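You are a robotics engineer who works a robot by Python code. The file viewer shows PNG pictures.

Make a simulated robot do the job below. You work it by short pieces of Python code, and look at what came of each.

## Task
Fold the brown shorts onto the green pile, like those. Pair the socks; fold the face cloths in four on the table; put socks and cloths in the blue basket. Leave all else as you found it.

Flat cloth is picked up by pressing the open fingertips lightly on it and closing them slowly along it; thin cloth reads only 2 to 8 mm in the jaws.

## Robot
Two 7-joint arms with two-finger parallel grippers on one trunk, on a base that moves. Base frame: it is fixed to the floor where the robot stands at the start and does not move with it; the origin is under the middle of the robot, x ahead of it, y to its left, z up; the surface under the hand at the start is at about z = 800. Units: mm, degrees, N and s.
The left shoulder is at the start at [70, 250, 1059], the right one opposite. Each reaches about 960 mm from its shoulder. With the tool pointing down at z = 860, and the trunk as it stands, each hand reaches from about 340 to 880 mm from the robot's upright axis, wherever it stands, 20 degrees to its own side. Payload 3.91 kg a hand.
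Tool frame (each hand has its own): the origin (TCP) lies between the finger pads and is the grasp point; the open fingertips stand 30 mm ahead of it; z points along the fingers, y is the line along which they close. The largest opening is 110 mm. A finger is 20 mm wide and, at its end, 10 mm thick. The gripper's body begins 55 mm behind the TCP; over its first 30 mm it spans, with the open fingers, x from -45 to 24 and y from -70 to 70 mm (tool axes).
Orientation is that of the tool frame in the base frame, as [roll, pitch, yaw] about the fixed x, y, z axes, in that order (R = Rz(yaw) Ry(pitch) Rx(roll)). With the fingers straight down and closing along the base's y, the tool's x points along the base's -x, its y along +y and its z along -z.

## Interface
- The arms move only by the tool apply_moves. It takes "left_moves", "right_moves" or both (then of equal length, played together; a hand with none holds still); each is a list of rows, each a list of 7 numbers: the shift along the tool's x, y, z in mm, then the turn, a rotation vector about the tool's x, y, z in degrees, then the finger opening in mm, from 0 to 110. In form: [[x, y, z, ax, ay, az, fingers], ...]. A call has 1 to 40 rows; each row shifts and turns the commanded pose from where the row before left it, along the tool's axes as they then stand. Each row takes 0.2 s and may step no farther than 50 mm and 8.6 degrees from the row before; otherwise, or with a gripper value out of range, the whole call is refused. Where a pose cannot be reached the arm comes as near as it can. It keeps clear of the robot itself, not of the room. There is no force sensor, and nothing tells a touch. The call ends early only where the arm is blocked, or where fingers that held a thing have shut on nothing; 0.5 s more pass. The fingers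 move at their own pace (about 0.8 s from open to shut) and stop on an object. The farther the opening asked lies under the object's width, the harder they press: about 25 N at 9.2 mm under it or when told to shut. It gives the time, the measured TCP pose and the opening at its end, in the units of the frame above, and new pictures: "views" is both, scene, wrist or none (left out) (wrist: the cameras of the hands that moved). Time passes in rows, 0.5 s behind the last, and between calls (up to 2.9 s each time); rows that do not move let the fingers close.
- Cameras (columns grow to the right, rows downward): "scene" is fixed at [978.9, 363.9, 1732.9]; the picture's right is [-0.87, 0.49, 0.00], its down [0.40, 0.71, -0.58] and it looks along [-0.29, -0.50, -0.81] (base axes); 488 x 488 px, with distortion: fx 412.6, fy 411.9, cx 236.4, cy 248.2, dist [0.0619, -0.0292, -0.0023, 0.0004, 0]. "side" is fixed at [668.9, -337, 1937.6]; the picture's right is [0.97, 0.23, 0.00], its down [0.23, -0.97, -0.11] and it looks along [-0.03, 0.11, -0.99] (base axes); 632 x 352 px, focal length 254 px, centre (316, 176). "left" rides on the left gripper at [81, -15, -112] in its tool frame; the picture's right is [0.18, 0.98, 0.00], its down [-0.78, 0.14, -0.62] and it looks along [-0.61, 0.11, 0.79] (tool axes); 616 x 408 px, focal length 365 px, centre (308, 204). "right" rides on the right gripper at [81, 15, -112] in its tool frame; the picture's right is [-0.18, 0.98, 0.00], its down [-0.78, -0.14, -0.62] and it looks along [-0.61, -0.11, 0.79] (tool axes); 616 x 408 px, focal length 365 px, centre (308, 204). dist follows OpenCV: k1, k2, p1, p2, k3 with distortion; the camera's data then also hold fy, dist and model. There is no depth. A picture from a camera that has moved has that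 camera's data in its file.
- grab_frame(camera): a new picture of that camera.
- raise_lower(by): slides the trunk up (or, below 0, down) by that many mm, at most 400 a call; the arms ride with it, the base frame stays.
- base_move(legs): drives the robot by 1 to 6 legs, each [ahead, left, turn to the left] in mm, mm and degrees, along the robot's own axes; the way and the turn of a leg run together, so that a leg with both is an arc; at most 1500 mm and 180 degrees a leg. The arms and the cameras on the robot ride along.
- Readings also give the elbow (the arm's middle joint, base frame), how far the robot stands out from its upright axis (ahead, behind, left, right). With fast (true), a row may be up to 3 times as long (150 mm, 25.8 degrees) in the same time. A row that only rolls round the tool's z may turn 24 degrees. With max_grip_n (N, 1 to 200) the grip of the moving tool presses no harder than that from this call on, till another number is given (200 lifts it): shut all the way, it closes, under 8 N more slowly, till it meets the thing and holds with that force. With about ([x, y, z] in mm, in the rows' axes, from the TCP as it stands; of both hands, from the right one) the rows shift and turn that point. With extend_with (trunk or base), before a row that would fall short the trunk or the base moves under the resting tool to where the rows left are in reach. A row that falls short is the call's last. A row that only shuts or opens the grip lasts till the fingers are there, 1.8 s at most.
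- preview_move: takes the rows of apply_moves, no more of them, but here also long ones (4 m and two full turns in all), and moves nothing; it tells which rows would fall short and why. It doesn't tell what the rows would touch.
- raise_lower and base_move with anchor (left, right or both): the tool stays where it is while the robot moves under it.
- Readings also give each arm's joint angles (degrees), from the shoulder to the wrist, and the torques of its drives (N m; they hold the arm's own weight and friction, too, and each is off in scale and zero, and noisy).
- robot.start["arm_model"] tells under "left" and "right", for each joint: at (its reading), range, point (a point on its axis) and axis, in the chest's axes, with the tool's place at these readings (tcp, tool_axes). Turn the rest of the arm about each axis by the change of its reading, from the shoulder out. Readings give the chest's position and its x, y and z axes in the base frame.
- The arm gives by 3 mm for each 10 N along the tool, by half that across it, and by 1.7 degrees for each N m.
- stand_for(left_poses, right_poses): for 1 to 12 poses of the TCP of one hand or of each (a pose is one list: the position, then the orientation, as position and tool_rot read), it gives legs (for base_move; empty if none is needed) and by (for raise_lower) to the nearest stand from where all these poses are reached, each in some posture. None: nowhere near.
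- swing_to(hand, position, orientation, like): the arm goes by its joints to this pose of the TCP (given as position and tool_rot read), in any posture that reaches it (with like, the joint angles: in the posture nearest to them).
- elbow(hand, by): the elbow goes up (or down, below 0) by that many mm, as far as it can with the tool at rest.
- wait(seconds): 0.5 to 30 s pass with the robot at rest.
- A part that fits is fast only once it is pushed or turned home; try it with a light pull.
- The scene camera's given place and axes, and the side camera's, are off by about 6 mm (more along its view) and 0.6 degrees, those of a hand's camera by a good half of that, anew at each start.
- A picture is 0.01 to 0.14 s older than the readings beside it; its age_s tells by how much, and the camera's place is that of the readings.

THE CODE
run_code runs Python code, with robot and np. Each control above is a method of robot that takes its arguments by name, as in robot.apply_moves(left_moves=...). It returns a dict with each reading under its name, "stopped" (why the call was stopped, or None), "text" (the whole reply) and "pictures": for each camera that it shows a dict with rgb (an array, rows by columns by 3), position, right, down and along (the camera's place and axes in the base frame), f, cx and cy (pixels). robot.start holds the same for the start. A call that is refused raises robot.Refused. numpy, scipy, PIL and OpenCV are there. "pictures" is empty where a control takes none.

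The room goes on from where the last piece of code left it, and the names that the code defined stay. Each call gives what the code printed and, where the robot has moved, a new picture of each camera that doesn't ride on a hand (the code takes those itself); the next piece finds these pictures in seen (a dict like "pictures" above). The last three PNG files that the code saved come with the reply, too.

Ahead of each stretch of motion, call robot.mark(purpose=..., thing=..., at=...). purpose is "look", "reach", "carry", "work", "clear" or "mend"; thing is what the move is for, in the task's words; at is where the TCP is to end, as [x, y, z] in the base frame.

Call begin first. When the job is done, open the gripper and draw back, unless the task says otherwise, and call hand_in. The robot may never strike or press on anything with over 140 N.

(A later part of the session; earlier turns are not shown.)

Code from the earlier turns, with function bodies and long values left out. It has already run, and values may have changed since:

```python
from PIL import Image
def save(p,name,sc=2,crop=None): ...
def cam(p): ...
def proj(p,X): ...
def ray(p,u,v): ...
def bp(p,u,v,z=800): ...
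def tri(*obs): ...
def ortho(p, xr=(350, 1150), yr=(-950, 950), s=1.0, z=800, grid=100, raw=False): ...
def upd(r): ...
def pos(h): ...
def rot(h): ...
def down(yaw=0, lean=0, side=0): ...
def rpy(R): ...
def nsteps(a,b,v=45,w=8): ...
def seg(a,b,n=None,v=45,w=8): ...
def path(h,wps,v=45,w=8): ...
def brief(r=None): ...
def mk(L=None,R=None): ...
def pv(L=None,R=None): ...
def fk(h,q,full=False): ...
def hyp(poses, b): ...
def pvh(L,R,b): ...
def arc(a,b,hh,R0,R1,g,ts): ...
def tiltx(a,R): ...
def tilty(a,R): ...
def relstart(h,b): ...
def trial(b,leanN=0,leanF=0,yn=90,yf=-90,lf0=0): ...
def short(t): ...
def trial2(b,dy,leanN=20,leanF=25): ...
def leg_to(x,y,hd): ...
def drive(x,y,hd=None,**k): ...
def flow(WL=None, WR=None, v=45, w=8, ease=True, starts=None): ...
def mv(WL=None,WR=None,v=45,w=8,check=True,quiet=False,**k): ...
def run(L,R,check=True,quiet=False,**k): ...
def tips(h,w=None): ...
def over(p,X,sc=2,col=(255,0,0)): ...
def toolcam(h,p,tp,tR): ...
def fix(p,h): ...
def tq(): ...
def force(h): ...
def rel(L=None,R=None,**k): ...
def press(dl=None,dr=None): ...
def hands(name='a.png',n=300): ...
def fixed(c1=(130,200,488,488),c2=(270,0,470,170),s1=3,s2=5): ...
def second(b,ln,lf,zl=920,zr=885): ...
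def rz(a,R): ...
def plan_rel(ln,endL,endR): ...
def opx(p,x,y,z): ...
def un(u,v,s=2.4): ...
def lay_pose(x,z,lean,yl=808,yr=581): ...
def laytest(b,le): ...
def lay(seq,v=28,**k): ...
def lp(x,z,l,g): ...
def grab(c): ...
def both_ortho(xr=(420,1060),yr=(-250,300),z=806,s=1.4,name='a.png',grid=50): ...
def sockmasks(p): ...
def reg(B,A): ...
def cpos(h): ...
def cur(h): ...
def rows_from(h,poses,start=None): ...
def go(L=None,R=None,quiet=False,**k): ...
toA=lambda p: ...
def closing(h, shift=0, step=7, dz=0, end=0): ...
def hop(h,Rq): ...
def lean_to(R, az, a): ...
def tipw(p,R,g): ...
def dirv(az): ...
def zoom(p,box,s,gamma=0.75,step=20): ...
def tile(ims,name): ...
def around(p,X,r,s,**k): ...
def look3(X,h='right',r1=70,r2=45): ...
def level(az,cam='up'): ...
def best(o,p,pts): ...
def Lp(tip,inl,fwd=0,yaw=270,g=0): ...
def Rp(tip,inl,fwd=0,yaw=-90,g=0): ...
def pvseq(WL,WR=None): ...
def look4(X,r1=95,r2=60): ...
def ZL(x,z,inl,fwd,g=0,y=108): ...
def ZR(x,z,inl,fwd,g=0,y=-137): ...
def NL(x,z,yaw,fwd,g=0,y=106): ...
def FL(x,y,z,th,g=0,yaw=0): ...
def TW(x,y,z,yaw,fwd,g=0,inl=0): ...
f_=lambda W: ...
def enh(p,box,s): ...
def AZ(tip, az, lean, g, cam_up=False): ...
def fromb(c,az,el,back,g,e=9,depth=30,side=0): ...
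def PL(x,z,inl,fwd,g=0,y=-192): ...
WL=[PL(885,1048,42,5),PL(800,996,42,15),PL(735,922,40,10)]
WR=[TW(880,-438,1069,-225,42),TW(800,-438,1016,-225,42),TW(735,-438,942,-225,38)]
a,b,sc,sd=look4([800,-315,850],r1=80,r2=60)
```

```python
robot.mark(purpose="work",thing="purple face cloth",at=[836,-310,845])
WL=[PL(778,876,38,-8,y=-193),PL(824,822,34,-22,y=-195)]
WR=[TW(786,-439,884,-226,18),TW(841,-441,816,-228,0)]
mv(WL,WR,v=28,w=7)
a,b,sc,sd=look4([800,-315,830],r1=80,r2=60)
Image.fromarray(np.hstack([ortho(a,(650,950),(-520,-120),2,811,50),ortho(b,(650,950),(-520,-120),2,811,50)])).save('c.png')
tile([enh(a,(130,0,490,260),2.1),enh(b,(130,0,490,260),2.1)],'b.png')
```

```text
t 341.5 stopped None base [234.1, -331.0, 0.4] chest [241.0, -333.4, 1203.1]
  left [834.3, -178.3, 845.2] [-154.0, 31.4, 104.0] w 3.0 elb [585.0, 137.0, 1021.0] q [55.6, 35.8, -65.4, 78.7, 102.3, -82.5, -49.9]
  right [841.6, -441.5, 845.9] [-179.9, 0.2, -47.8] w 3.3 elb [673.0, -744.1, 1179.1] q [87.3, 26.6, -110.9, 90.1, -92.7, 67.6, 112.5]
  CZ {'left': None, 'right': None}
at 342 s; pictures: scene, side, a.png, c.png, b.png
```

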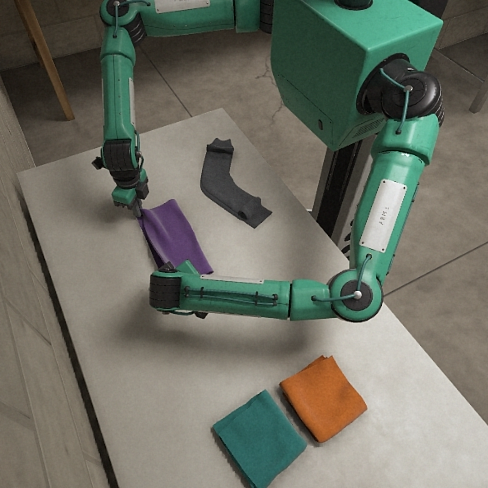

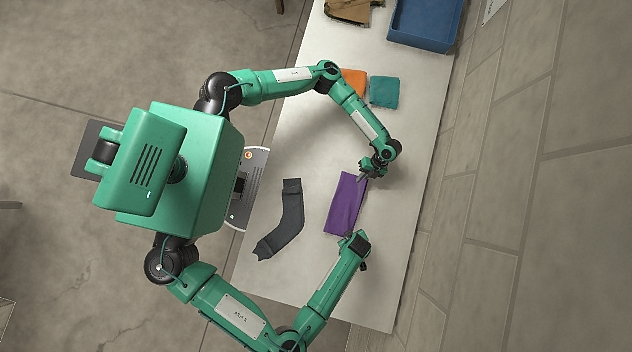

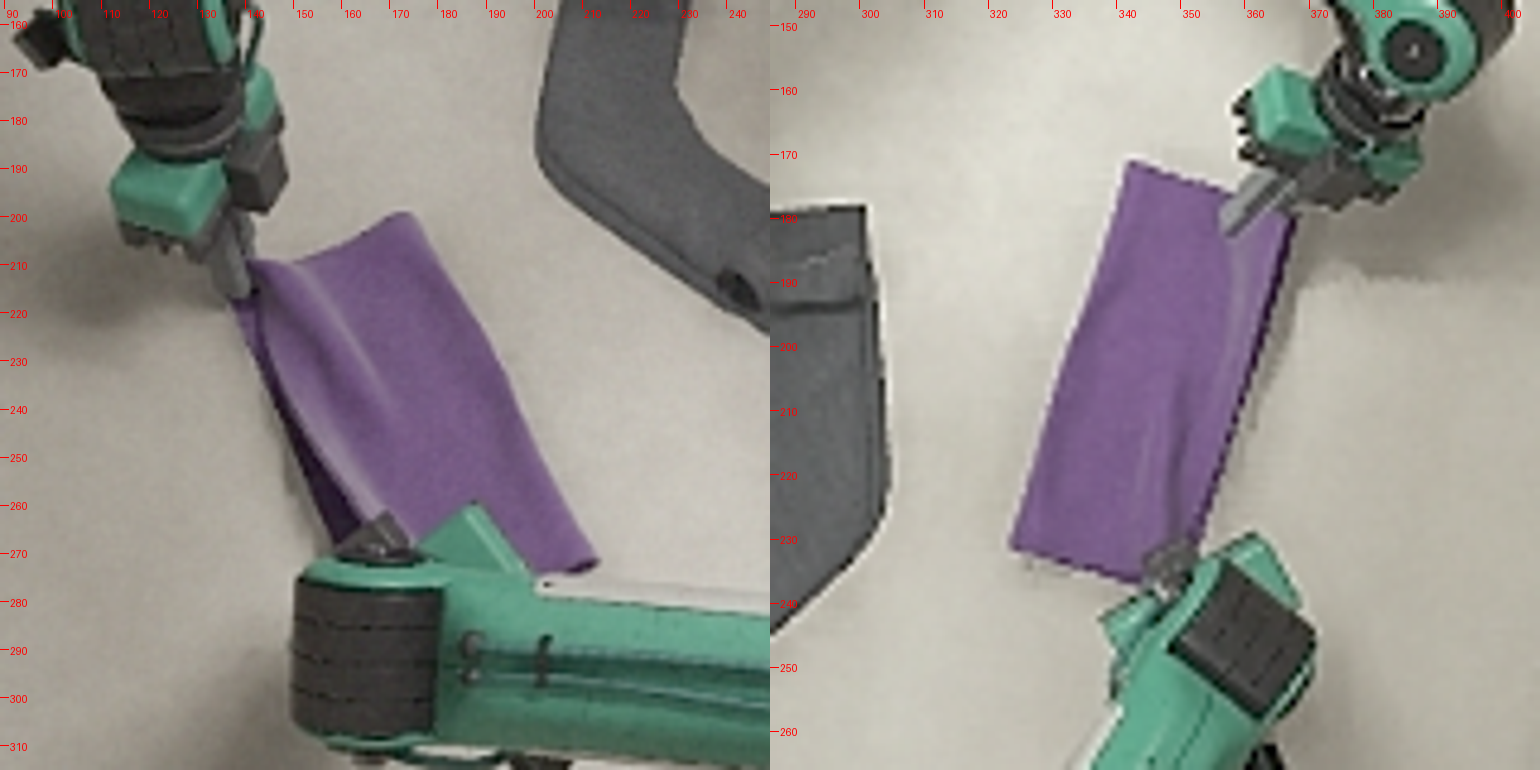

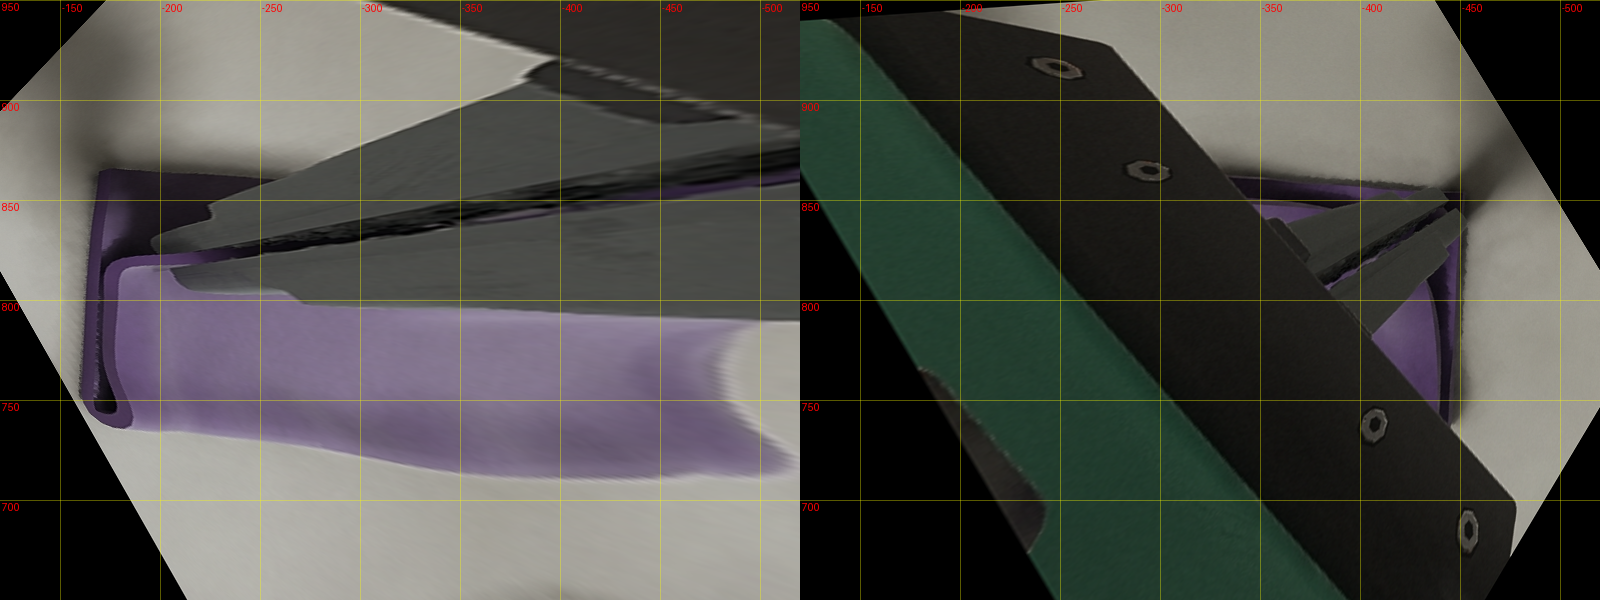

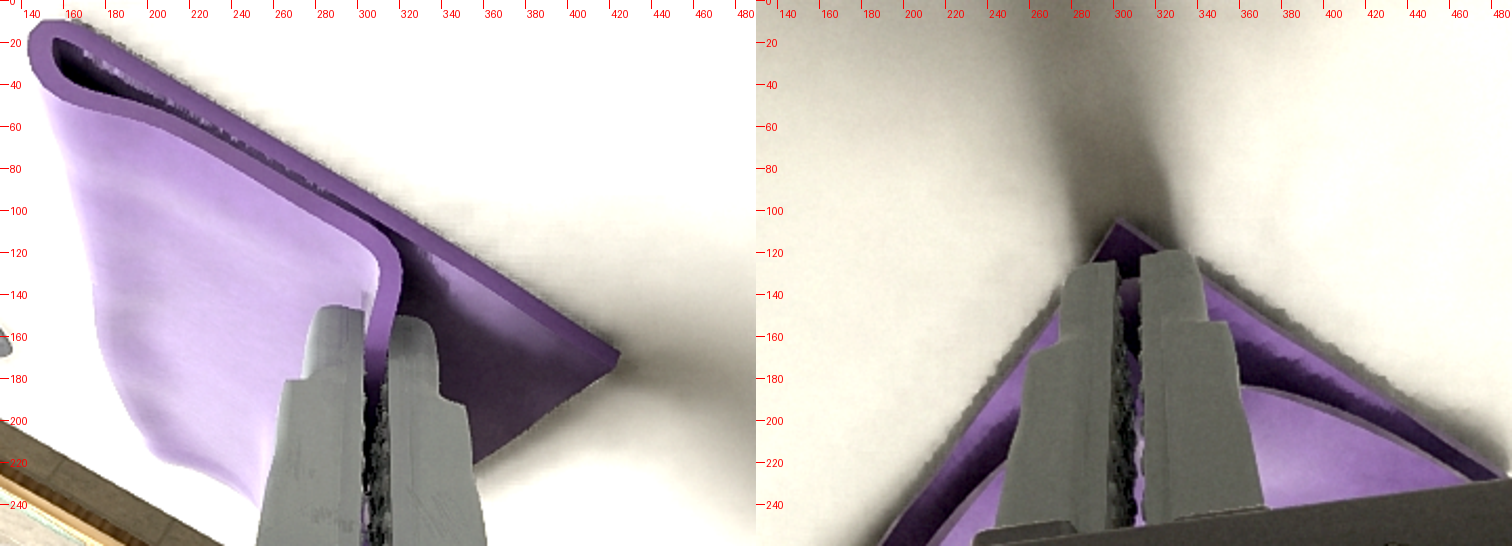

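```python
print('socks',pvseq(None,[([800,-450,950],down(-220),50),([587,-432,920],down(-190),70),([587,-432,836],down(-190),70),([640,-432,1080],down(-190),0)]))
W=[([792,-310,930],down(-3),66),([792,-310,836],down(-3),66),FL(770,-240,948,0),FL(530,30,945,8),FL(522,150,898,33),FL(522,282,826,42),FL(522,320,843,40)]
print('purple',pvseq(W))
for B in ((235,560,0,1200),(235,520,0,1200),(200,560,0,1200)):
    print(B)
    for nm,WW in (('teal',[FL(850,330,900,35),FL(850,290,822,45)]),('orange',[FL(685,330,900,35),FL(685,290,822,45)]),('purple',[FL(522,330,900,35),FL(522,290,822,45)]),('basket',[FL(850,500,1000,35),FL(950,640,950,30),FL(950,770,830,25)])):
        print('  ',nm,short(pvh(f_(WW),None,B)['text']))
    for yw in (-90,-270):
        WW=[TW(700,460,1100,yw if yw==-90 else -230,0),TW(1040,575,1030,yw,20),TW(960,575,920,yw,20),TW(870,575,835,yw,10)]
        print('   R',yw,short(pvh(None,f_(WW),B)['text']))
```

```text
socks every row is in reach
purple left : row 4 (row 4: joint 4 at its end ; short by 43.0 mm and 1.0 degrees; another posture of the arm reaches
(235, 560, 0, 1200)
   teal left : row 1, 2 (row 1: the arm would meet the other arm; short by 145.0 mm and 31.0 degrees; the last pose is
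   orange every row is in reach
   purple every row is in reach
   basket every row is in reach
   R -90 every row is in reach
   R -270 every row is in reach
(235, 520, 0, 1200)
   teal left : row 1, 2 (row 1: the arm would meet the other arm; short by 108.0 mm and 26.0 degrees; the last pose is
   orange every row is in reach
   purple every row is in reach
   basket every row is in reach
   R -90 every row is in reach
   R -270 every row is in reach
(200, 560, 0, 1200)
   teal left : row 1, 2 (row 1: the arm would meet the other arm; short by 135.0 mm and 29.0 degrees; the last pose is
   orange every row is in reach
   purple every row is in reach
   basket every row is in reach
   R -90 every row is in reach
   R -270 every row is in reach
at 342 s; pictures: scene, side
```

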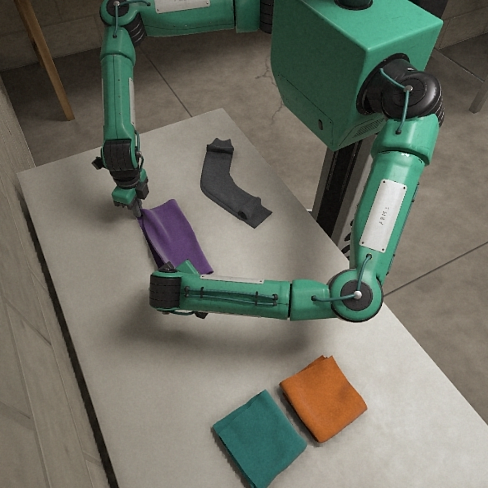

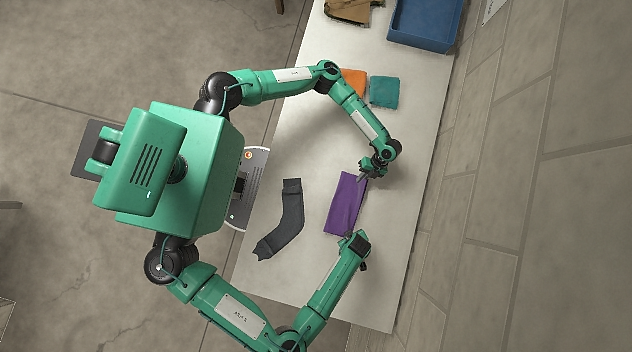

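```python
robot.mark(purpose="clear",thing="purple face cloth",at=[792,-305,935])
WL=[PL(838,830,34,-22,36,y=-194),PL(862,872,28,-15,46,y=-165),([835,-215,950],down(-45),58),([792,-305,935],down(-3),66)]
WR=[TW(843,-443,817,-228,0,36),TW(843,-448,862,-225,0,48),([740,-490,960],down(-208),60),([600,-470,975],down(-190),70)]
L2,R2=flow(WL[:1],WR[:1],v=4,ease=False)
st={'left':L2[-1],'right':R2[-1]}
L3,R3=flow(WL[1:],WR[1:],v=45,w=8,starts=st)
print(len(L2),len(L3))
run(L2+L3,R2+R3)
a=grab('left');sk1=grab('right');sc=grab('scene');sd=grab('side')
save(a,'a.png',2); save(sk1,'b.png',2)
q=dict(a); q['rgb']=np.clip((a['rgb'].astype(float)-5)*1.6,0,255).astype(np.uint8)
Image.fromarray(np.hstack([ortho(q,(650,950),(-520,-120),2,811,50),ortho(sd,(650,950),(-520,-120),2,811,50)])).save('c.png')
```

```text
4 15
t 346.6 stopped None base [234.1, -331.0, 0.4] chest [240.6, -334.3, 1203.6]
  left [792.2, -304.8, 935.2] [179.8, 0.1, 177.0] w 65.8 elb [663.1, 39.9, 1076.1] q [69.6, 20.5, -75.6, 97.8, 71.4, -99.1, 70.2]
  right [599.5, -467.6, 975.4] [180.0, -0.2, -10.3] w 69.5 elb [622.0, -826.1, 1256.0] q [100.5, 40.2, -108.4, 138.4, -93.8, 76.5, 108.0]
  CZ {'left': None, 'right': None}
at 347 s; pictures: scene, side, a.png, b.png, c.png
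```

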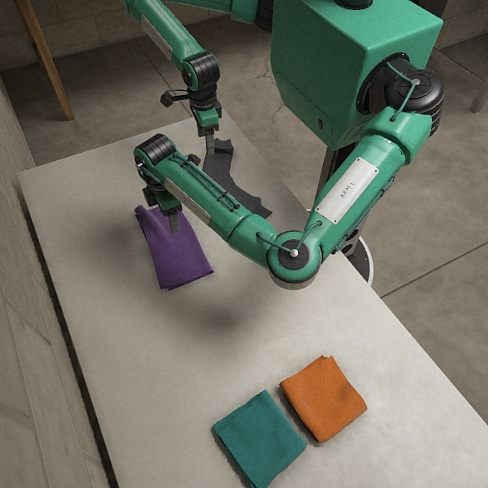

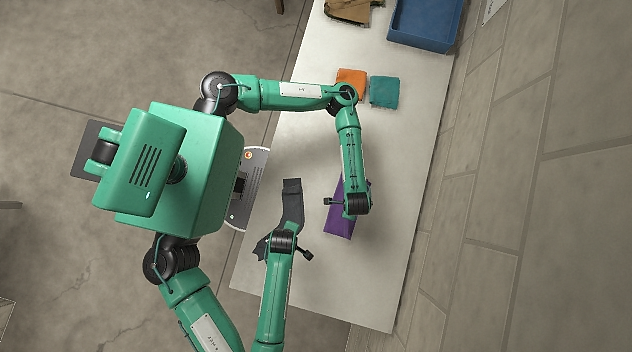

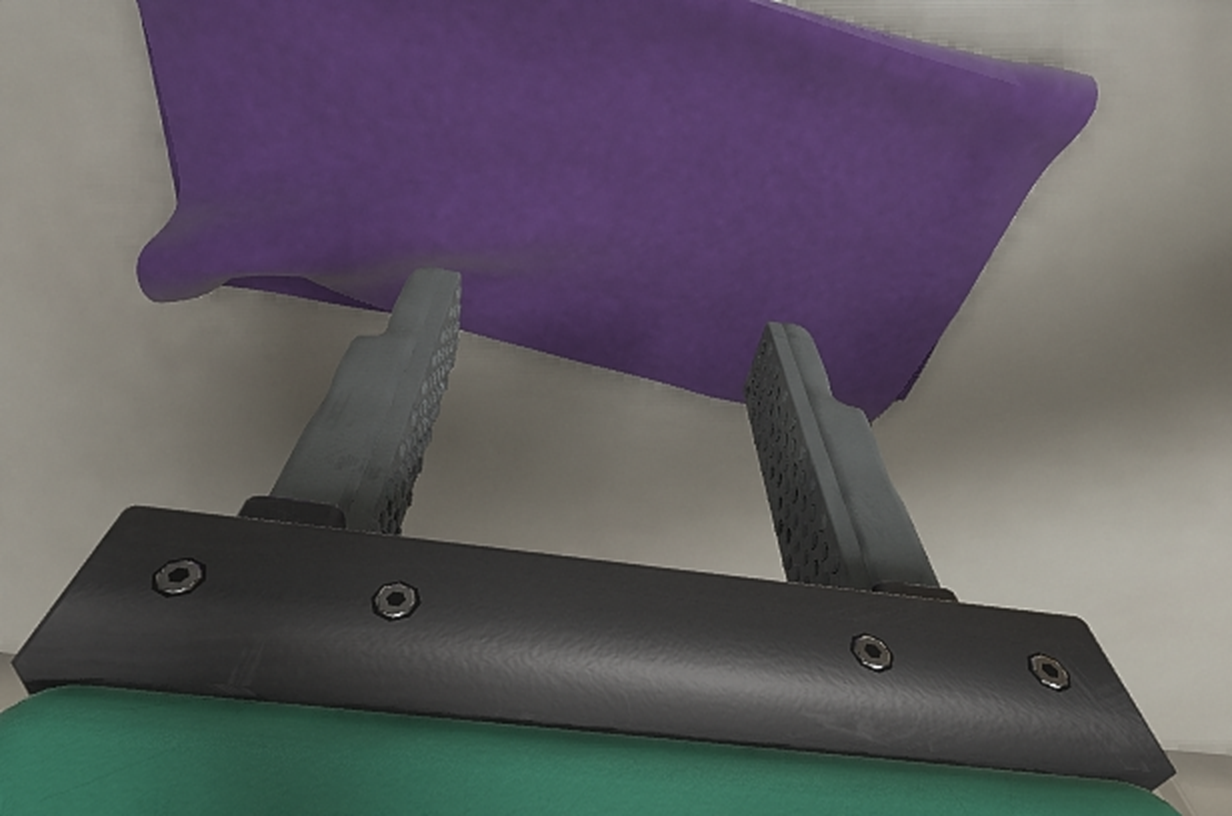

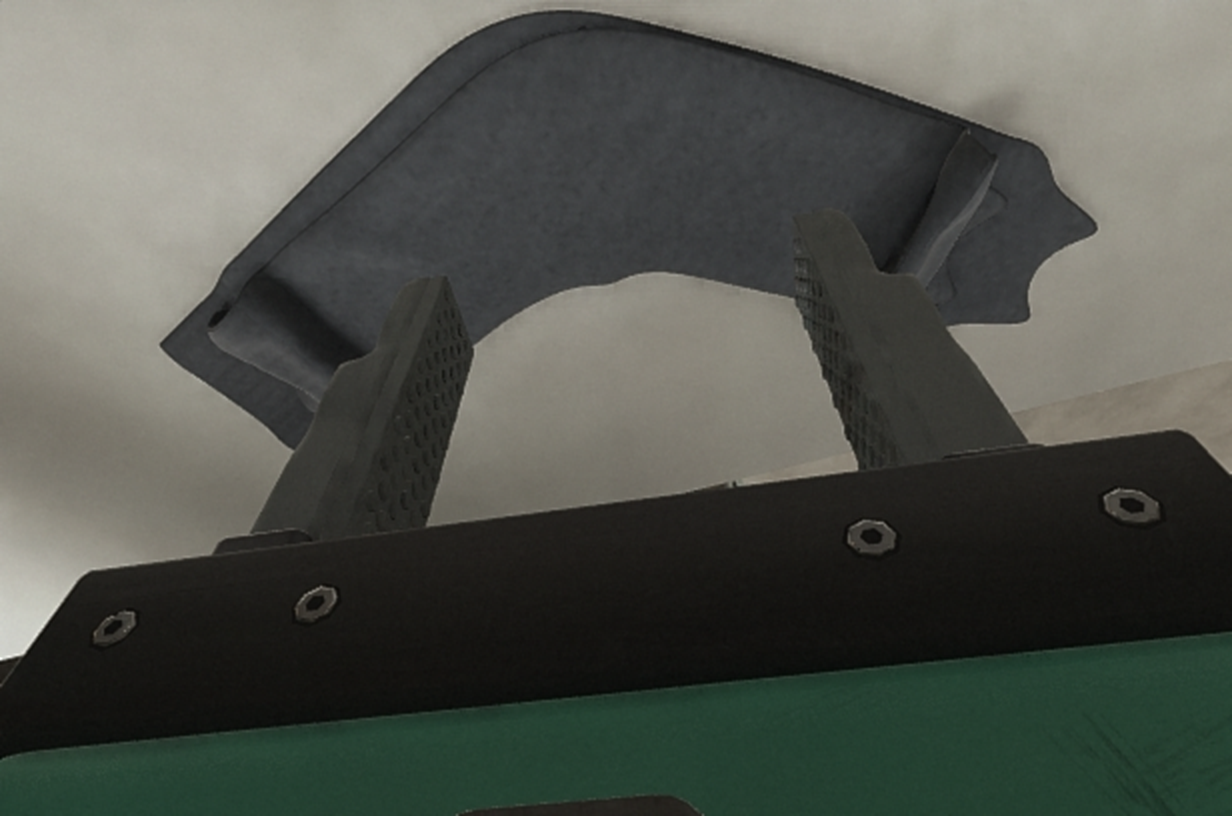

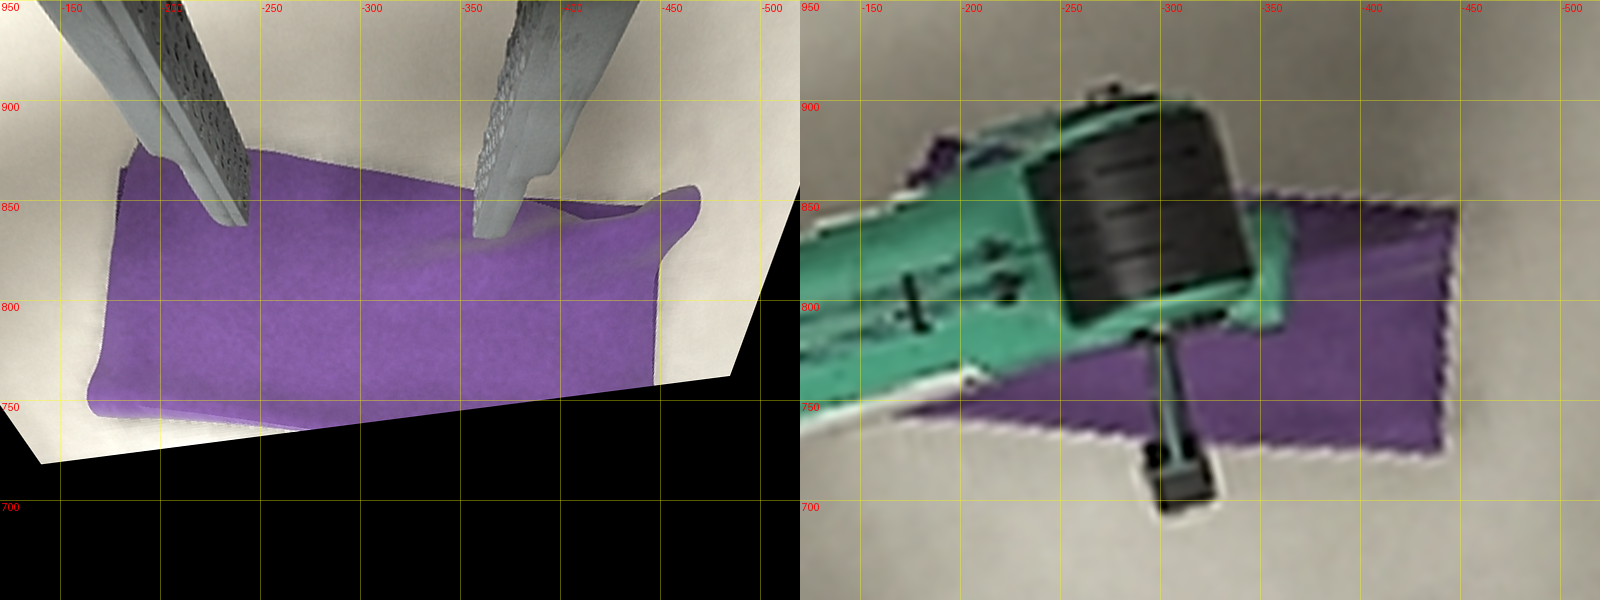

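```python
robot.mark(purpose="reach",thing="purple face cloth",at=[798,-312,834])
mv([([798,-312,862],down(-4),66),([798,-312,834.2],down(-4),66)],None,v=30)
run(closing('left',step=9),None)
a=grab('left');sc=grab('scene');sd=grab('side')
enh(a,(0,0,616,300),2).save('a.png'); tile([around(sc,[799,-319,820],60,385/60,step=10),around(sd,[799,-319,820],45,385/45,step=10)],'b.png')
for x in (522,530):
  W=[FL(796,-308,880,0,yaw=-3),FL(770,-240,948,0,yaw=-1),FL(640,10,948,12),FL(x+8,105,924,24),FL(x,160,898,33),FL(x,222,866,39),FL(x,285,826,42),FL(x,322,843,40)]
  print(x,pvseq(W))
```

```text
t 348.1 stopped None base [234.1, -331.0, 0.4] chest [238.8, -334.6, 1203.4]
  left [797.8, -312.4, 838.8] [180.0, 0.0, 176.2] w 65.8 elb [649.0, 29.0, 1034.0] q [63.4, 18.9, -80.5, 91.1, 64.8, -90.7, 65.8]
  right [598.8, -467.7, 975.8] [180.0, -0.3, -10.3] w 69.5 elb [622.0, -826.0, 1254.9] q [100.5, 40.2, -108.4, 138.3, -93.7, 76.5, 107.8]
  CZ {'left': np.float64(834.1999999999999), 'right': None}
t 350.9 stopped None base [234.1, -331.0, 0.4] chest [239.0, -334.6, 1203.2]
  left [797.5, -312.9, 839.3] [-179.6, 0.2, 175.9] w 10.7 elb [648.8, 29.8, 1033.9] q [63.3, 19.0, -80.3, 91.4, 64.7, -90.4, 65.7]
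  right [599.1, -467.7, 975.8] [180.0, -0.3, -10.3] w 69.5 elb [622.0, -826.0, 1254.9] q [100.5, 40.2, -108.4, 138.3, -93.6, 76.5, 107.8]
  CZ {'left': np.float64(834.1999999999999), 'right': None}
522 every row is in reach
530 every row is in reach
at 351 s; pictures: scene, side, a.png, b.png
```

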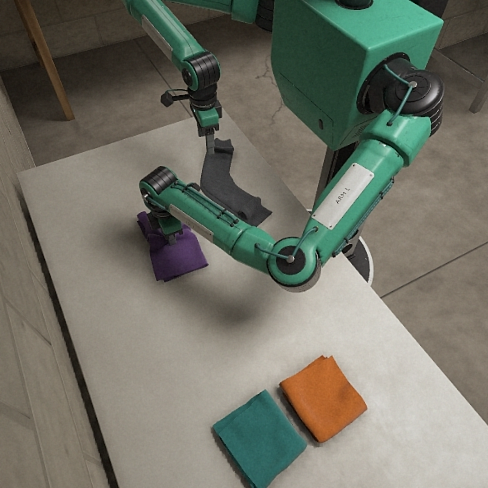

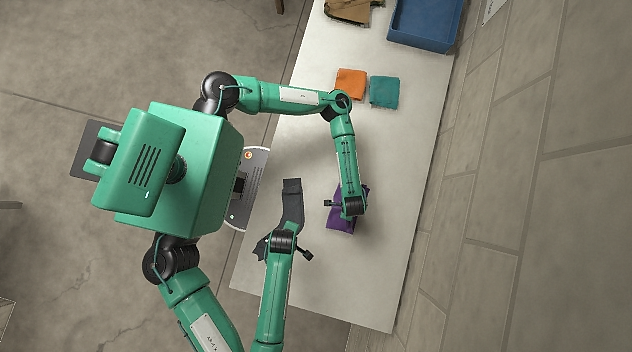

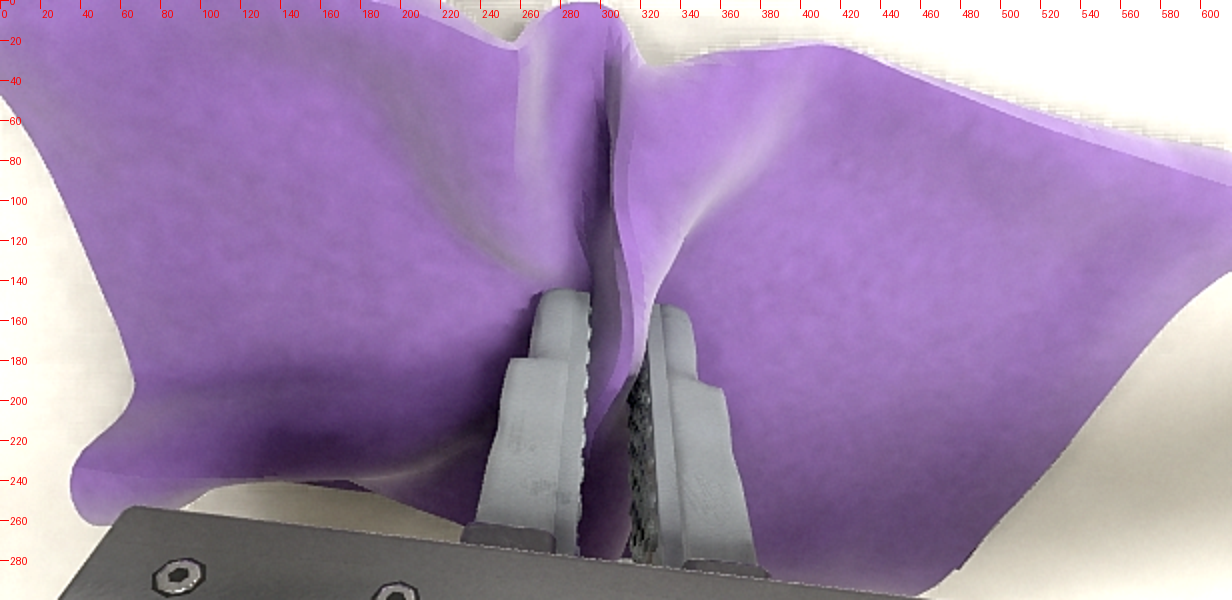

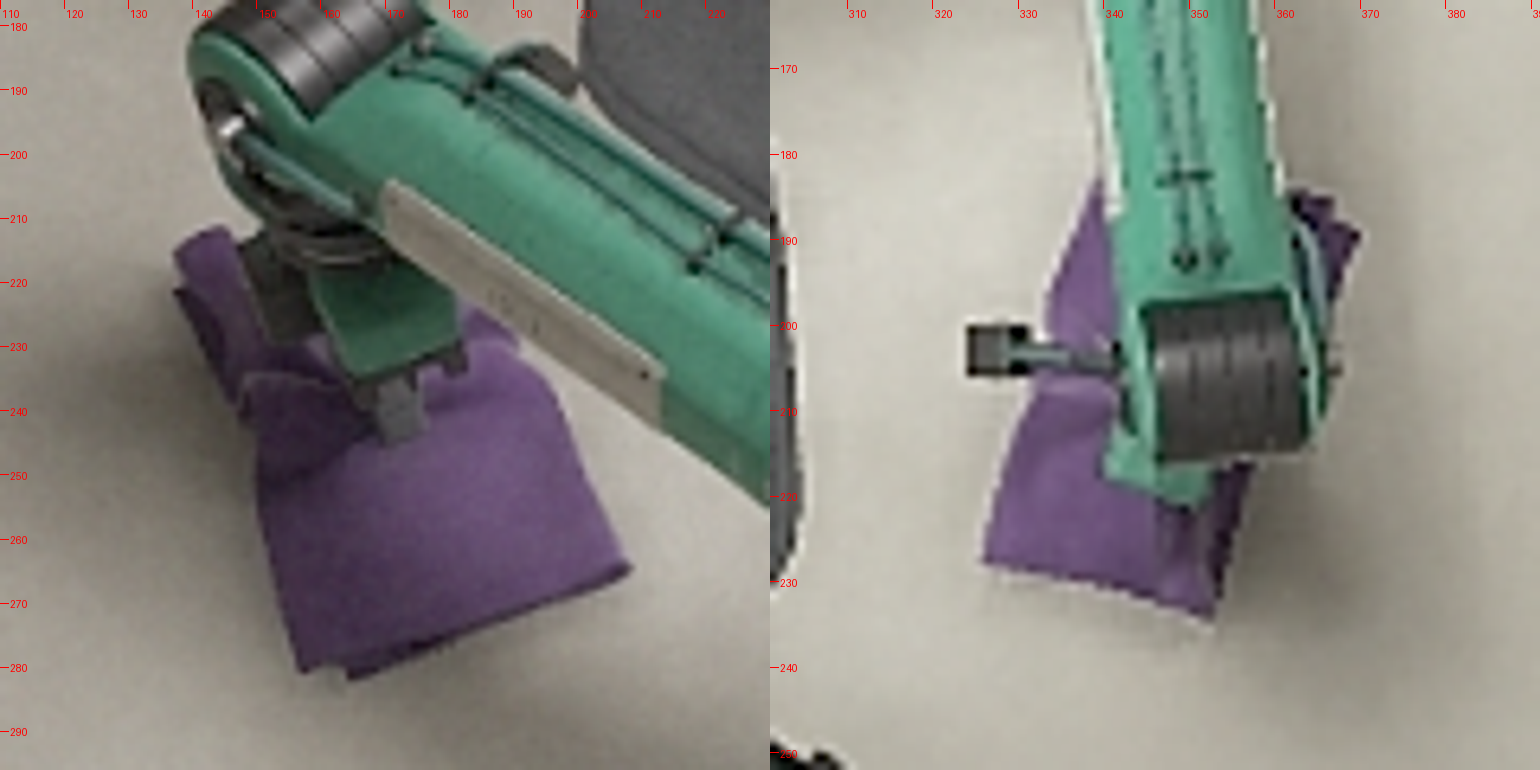

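```python
x=521
W=[FL(796,-308,880,0,yaw=-3),FL(770,-240,948,0,yaw=-1),FL(640,0,950,12),FL(x+6,95,936,22)]
robot.mark(purpose="work",thing="purple face cloth",at=[521,305,848])
mv(W,None,v=40)
a=grab('left');sc=grab('scene');sd=grab('side')
enh(a,(0,0,616,300),2).save('a.png'); tile([around(sc,[x,95,880],60,385/60,step=10),around(sd,[x,95,880],45,385/45,step=10)],'b.png')
```

```text
t 355.5 stopped None base [234.1, -331.0, 0.4] chest [238.2, -332.6, 1203.0]
  left [526.0, 105.2, 967.0] [-158.3, -0.4, -179.7] w 9.8 elb [201.0, 296.0, 1280.0] q [55.2, 111.3, -75.0, 133.2, 109.2, -61.7, 14.6]
  right [599.8, -466.0, 975.2] [179.9, -0.3, -10.3] w 69.5 elb [622.0, -826.0, 1254.9] q [100.4, 40.2, -108.4, 138.1, -93.7, 76.5, 107.6]
  CZ {'left': None, 'right': None}
at 356 s; pictures: scene, side, a.png, b.png
```

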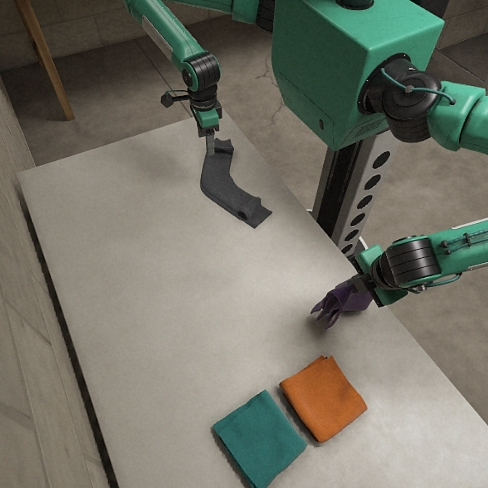

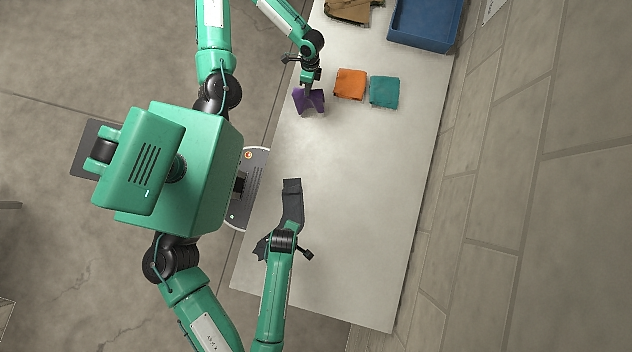

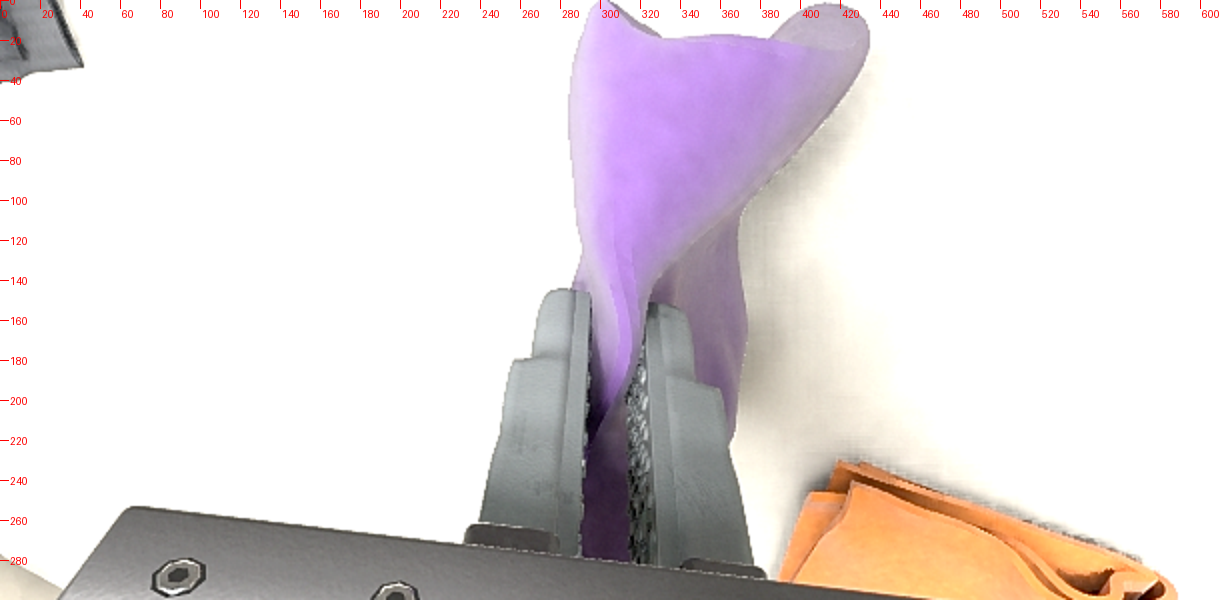

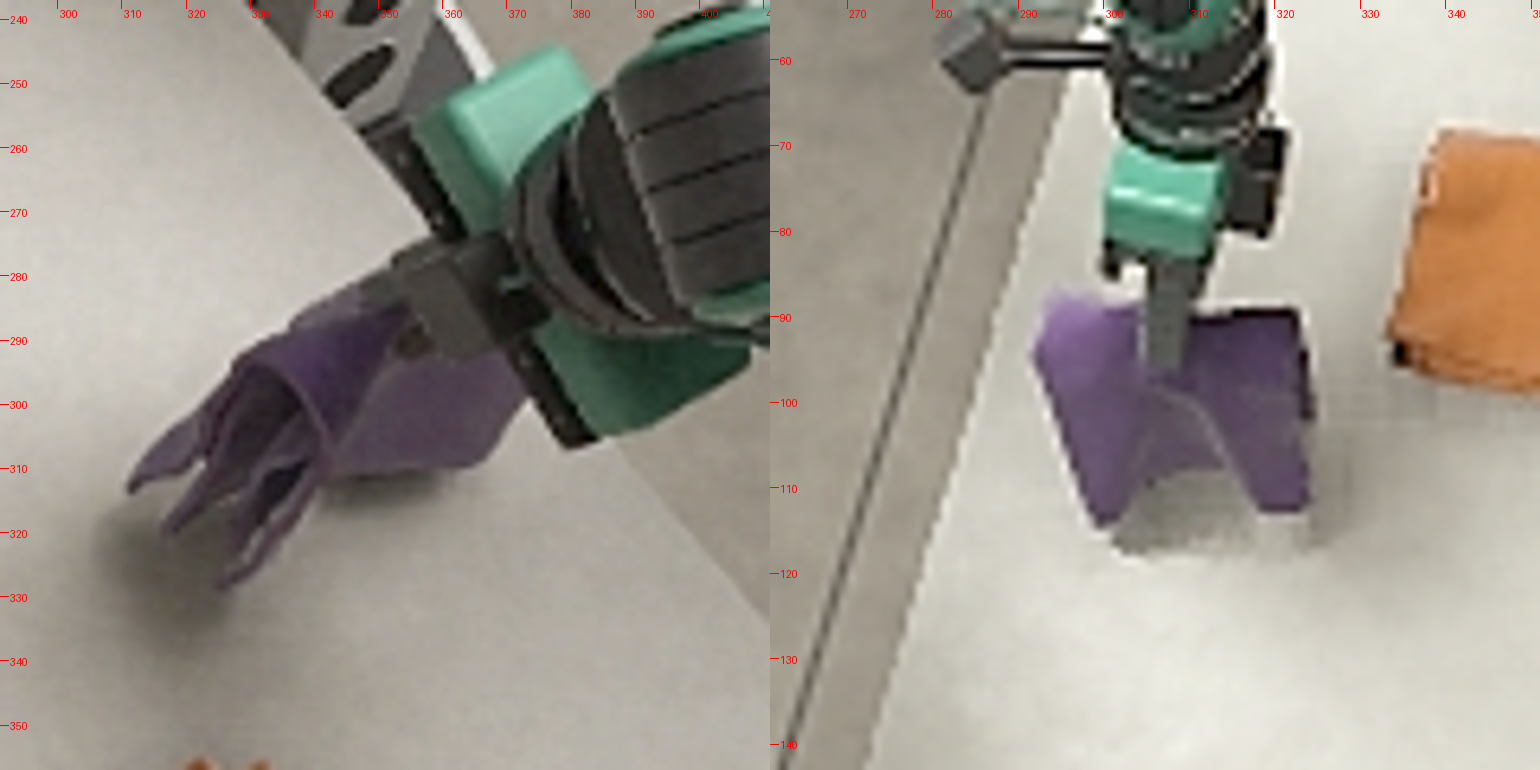

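```python
W=[FL(x+2,125,915,28),FL(x,172,895,34),FL(x,228,864,39),FL(x,287,826,42)]
mv(W,None,v=26,w=7)
a=grab('left');sc=grab('scene');sd=grab('side')
enh(a,(0,0,616,300),2).save('a.png'); tile([around(sc,[x,230,820],65,385/65,step=10),around(sd,[x,230,820],45,385/45,step=10)],'b.png')
```

```text
t 358.9 stopped None base [234.1, -331.0, 0.4] chest [238.7, -332.0, 1202.9]
  left [521.8, 306.7, 847.4] [-138.2, 0.0, 179.8] w 9.8 elb [260.9, 314.0, 1229.0] q [55.5, 99.8, -97.7, 84.4, 143.0, -72.1, -41.8]
  right [599.8, -466.2, 975.2] [179.9, -0.3, -10.3] w 69.5 elb [621.1, -825.8, 1255.0] q [100.4, 40.4, -108.4, 138.1, -93.7, 76.4, 107.5]
  CZ {'left': None, 'right': None}
at 359 s; pictures: scene, side, a.png, b.png
```

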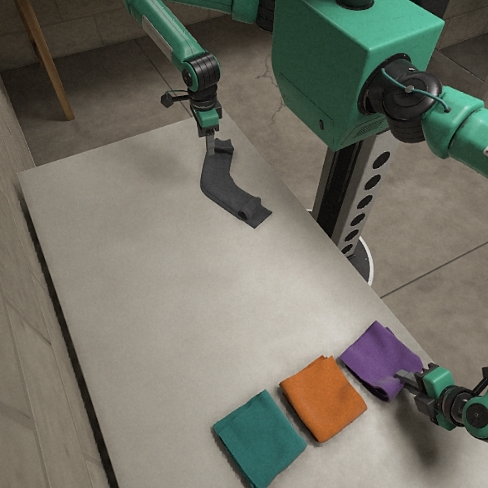

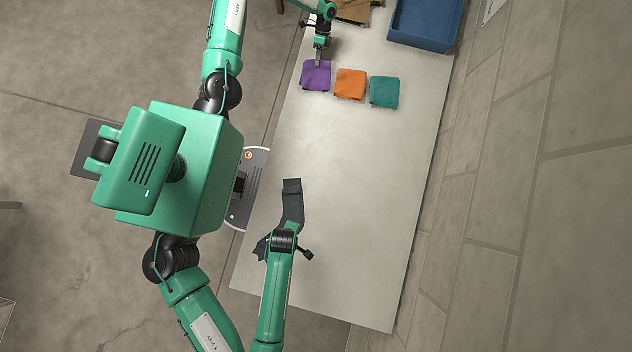

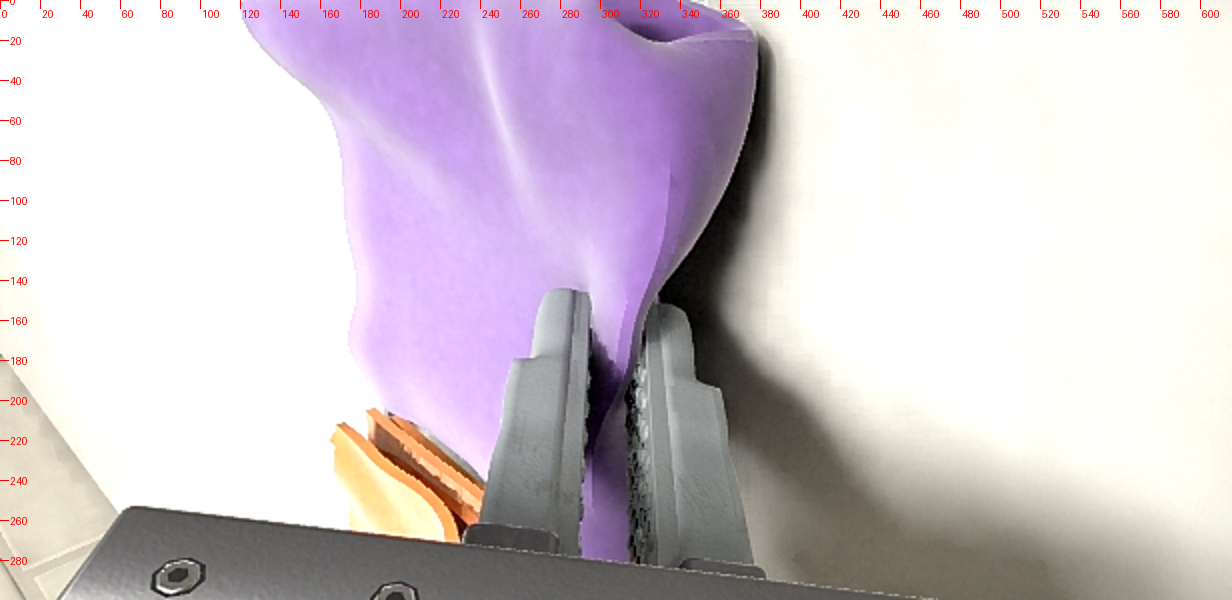

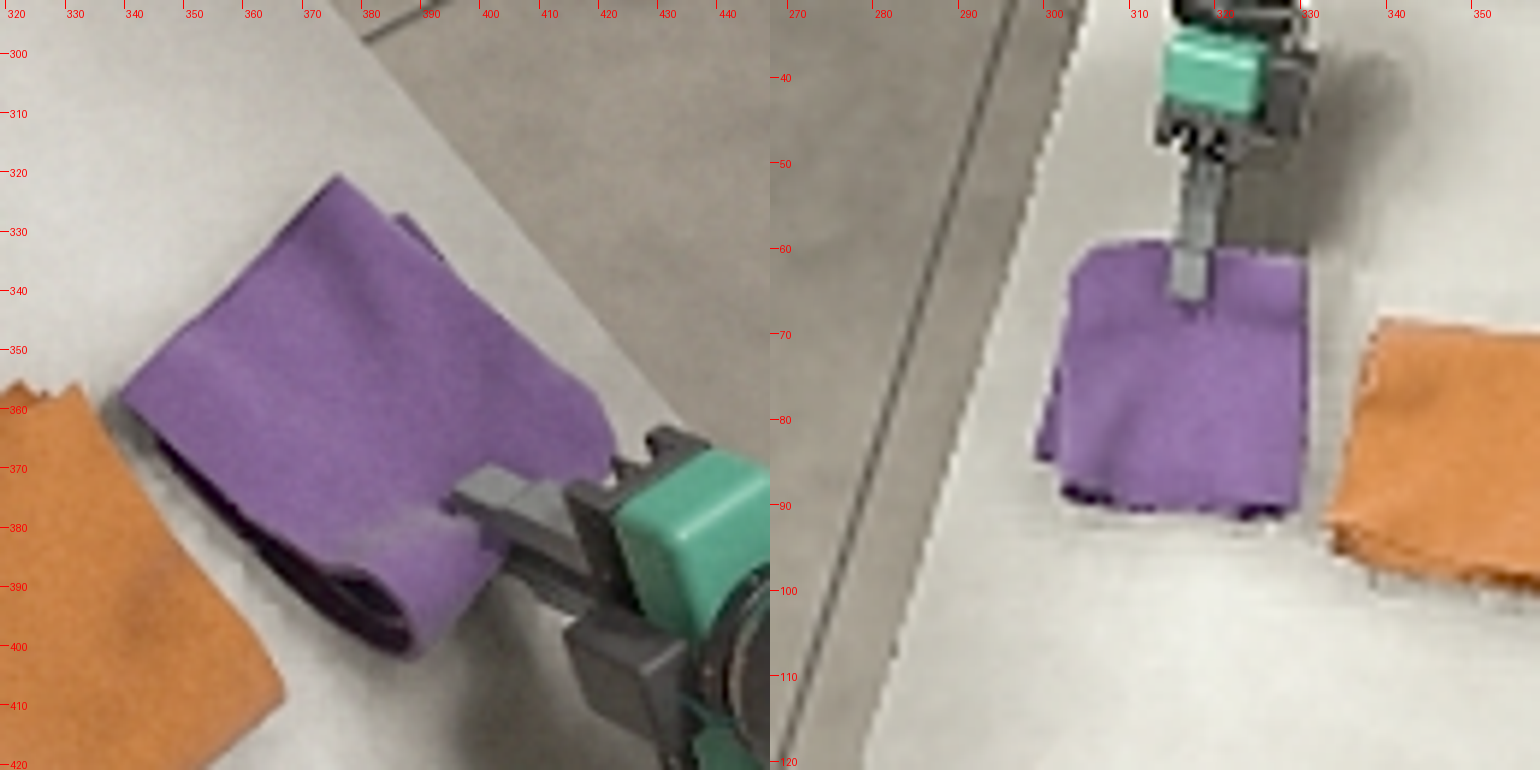

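```python
q=dict(sk1); q['rgb']=np.clip((sk1['rgb'].astype(float)-5)*1.7,0,255).astype(np.uint8)
Image.fromarray(np.hstack([ortho(q,(420,680),(-660,-220),1.8,812,50),ortho(sc,(420,680),(-660,-220),1.8,812,50)])).save('a.png')
robot.mark(purpose="clear",thing="purple face cloth",at=[660,0,1060])
L1,_=flow([FL(x,289,826,42,30)],None,v=0.9,ease=False)
L2,_=flow([FL(x,325,843,40,32),FL(x+15,310,915,28,40),([680,20,1060],down(0),45)],None,v=45,w=8,starts={'left':L1[-1]})
run(L1+L2,None)
sc=grab('scene');sd=grab('side')
tile([around(sc,[620,230,820],95,385/95,step=10),around(sd,[620,230,820],60,385/60,step=10)],'b.png')
```

```text
t 362.4 stopped None base [234.1, -331.0, 0.4] chest [239.4, -332.6, 1202.7]
  left [679.7, 21.2, 1062.4] [-179.7, 0.3, -179.8] w 44.9 elb [439.9, 291.1, 1157.9] q [67.5, 71.2, -55.3, 125.5, 91.7, -104.5, 52.3]
  right [599.4, -466.1, 975.1] [179.8, -0.2, -10.3] w 69.5 elb [622.0, -824.9, 1254.8] q [100.5, 40.1, -108.4, 138.2, -93.6, 76.6, 107.8]
  CZ {'left': None, 'right': None}
at 362 s; pictures: scene, side, a.png, b.png
```

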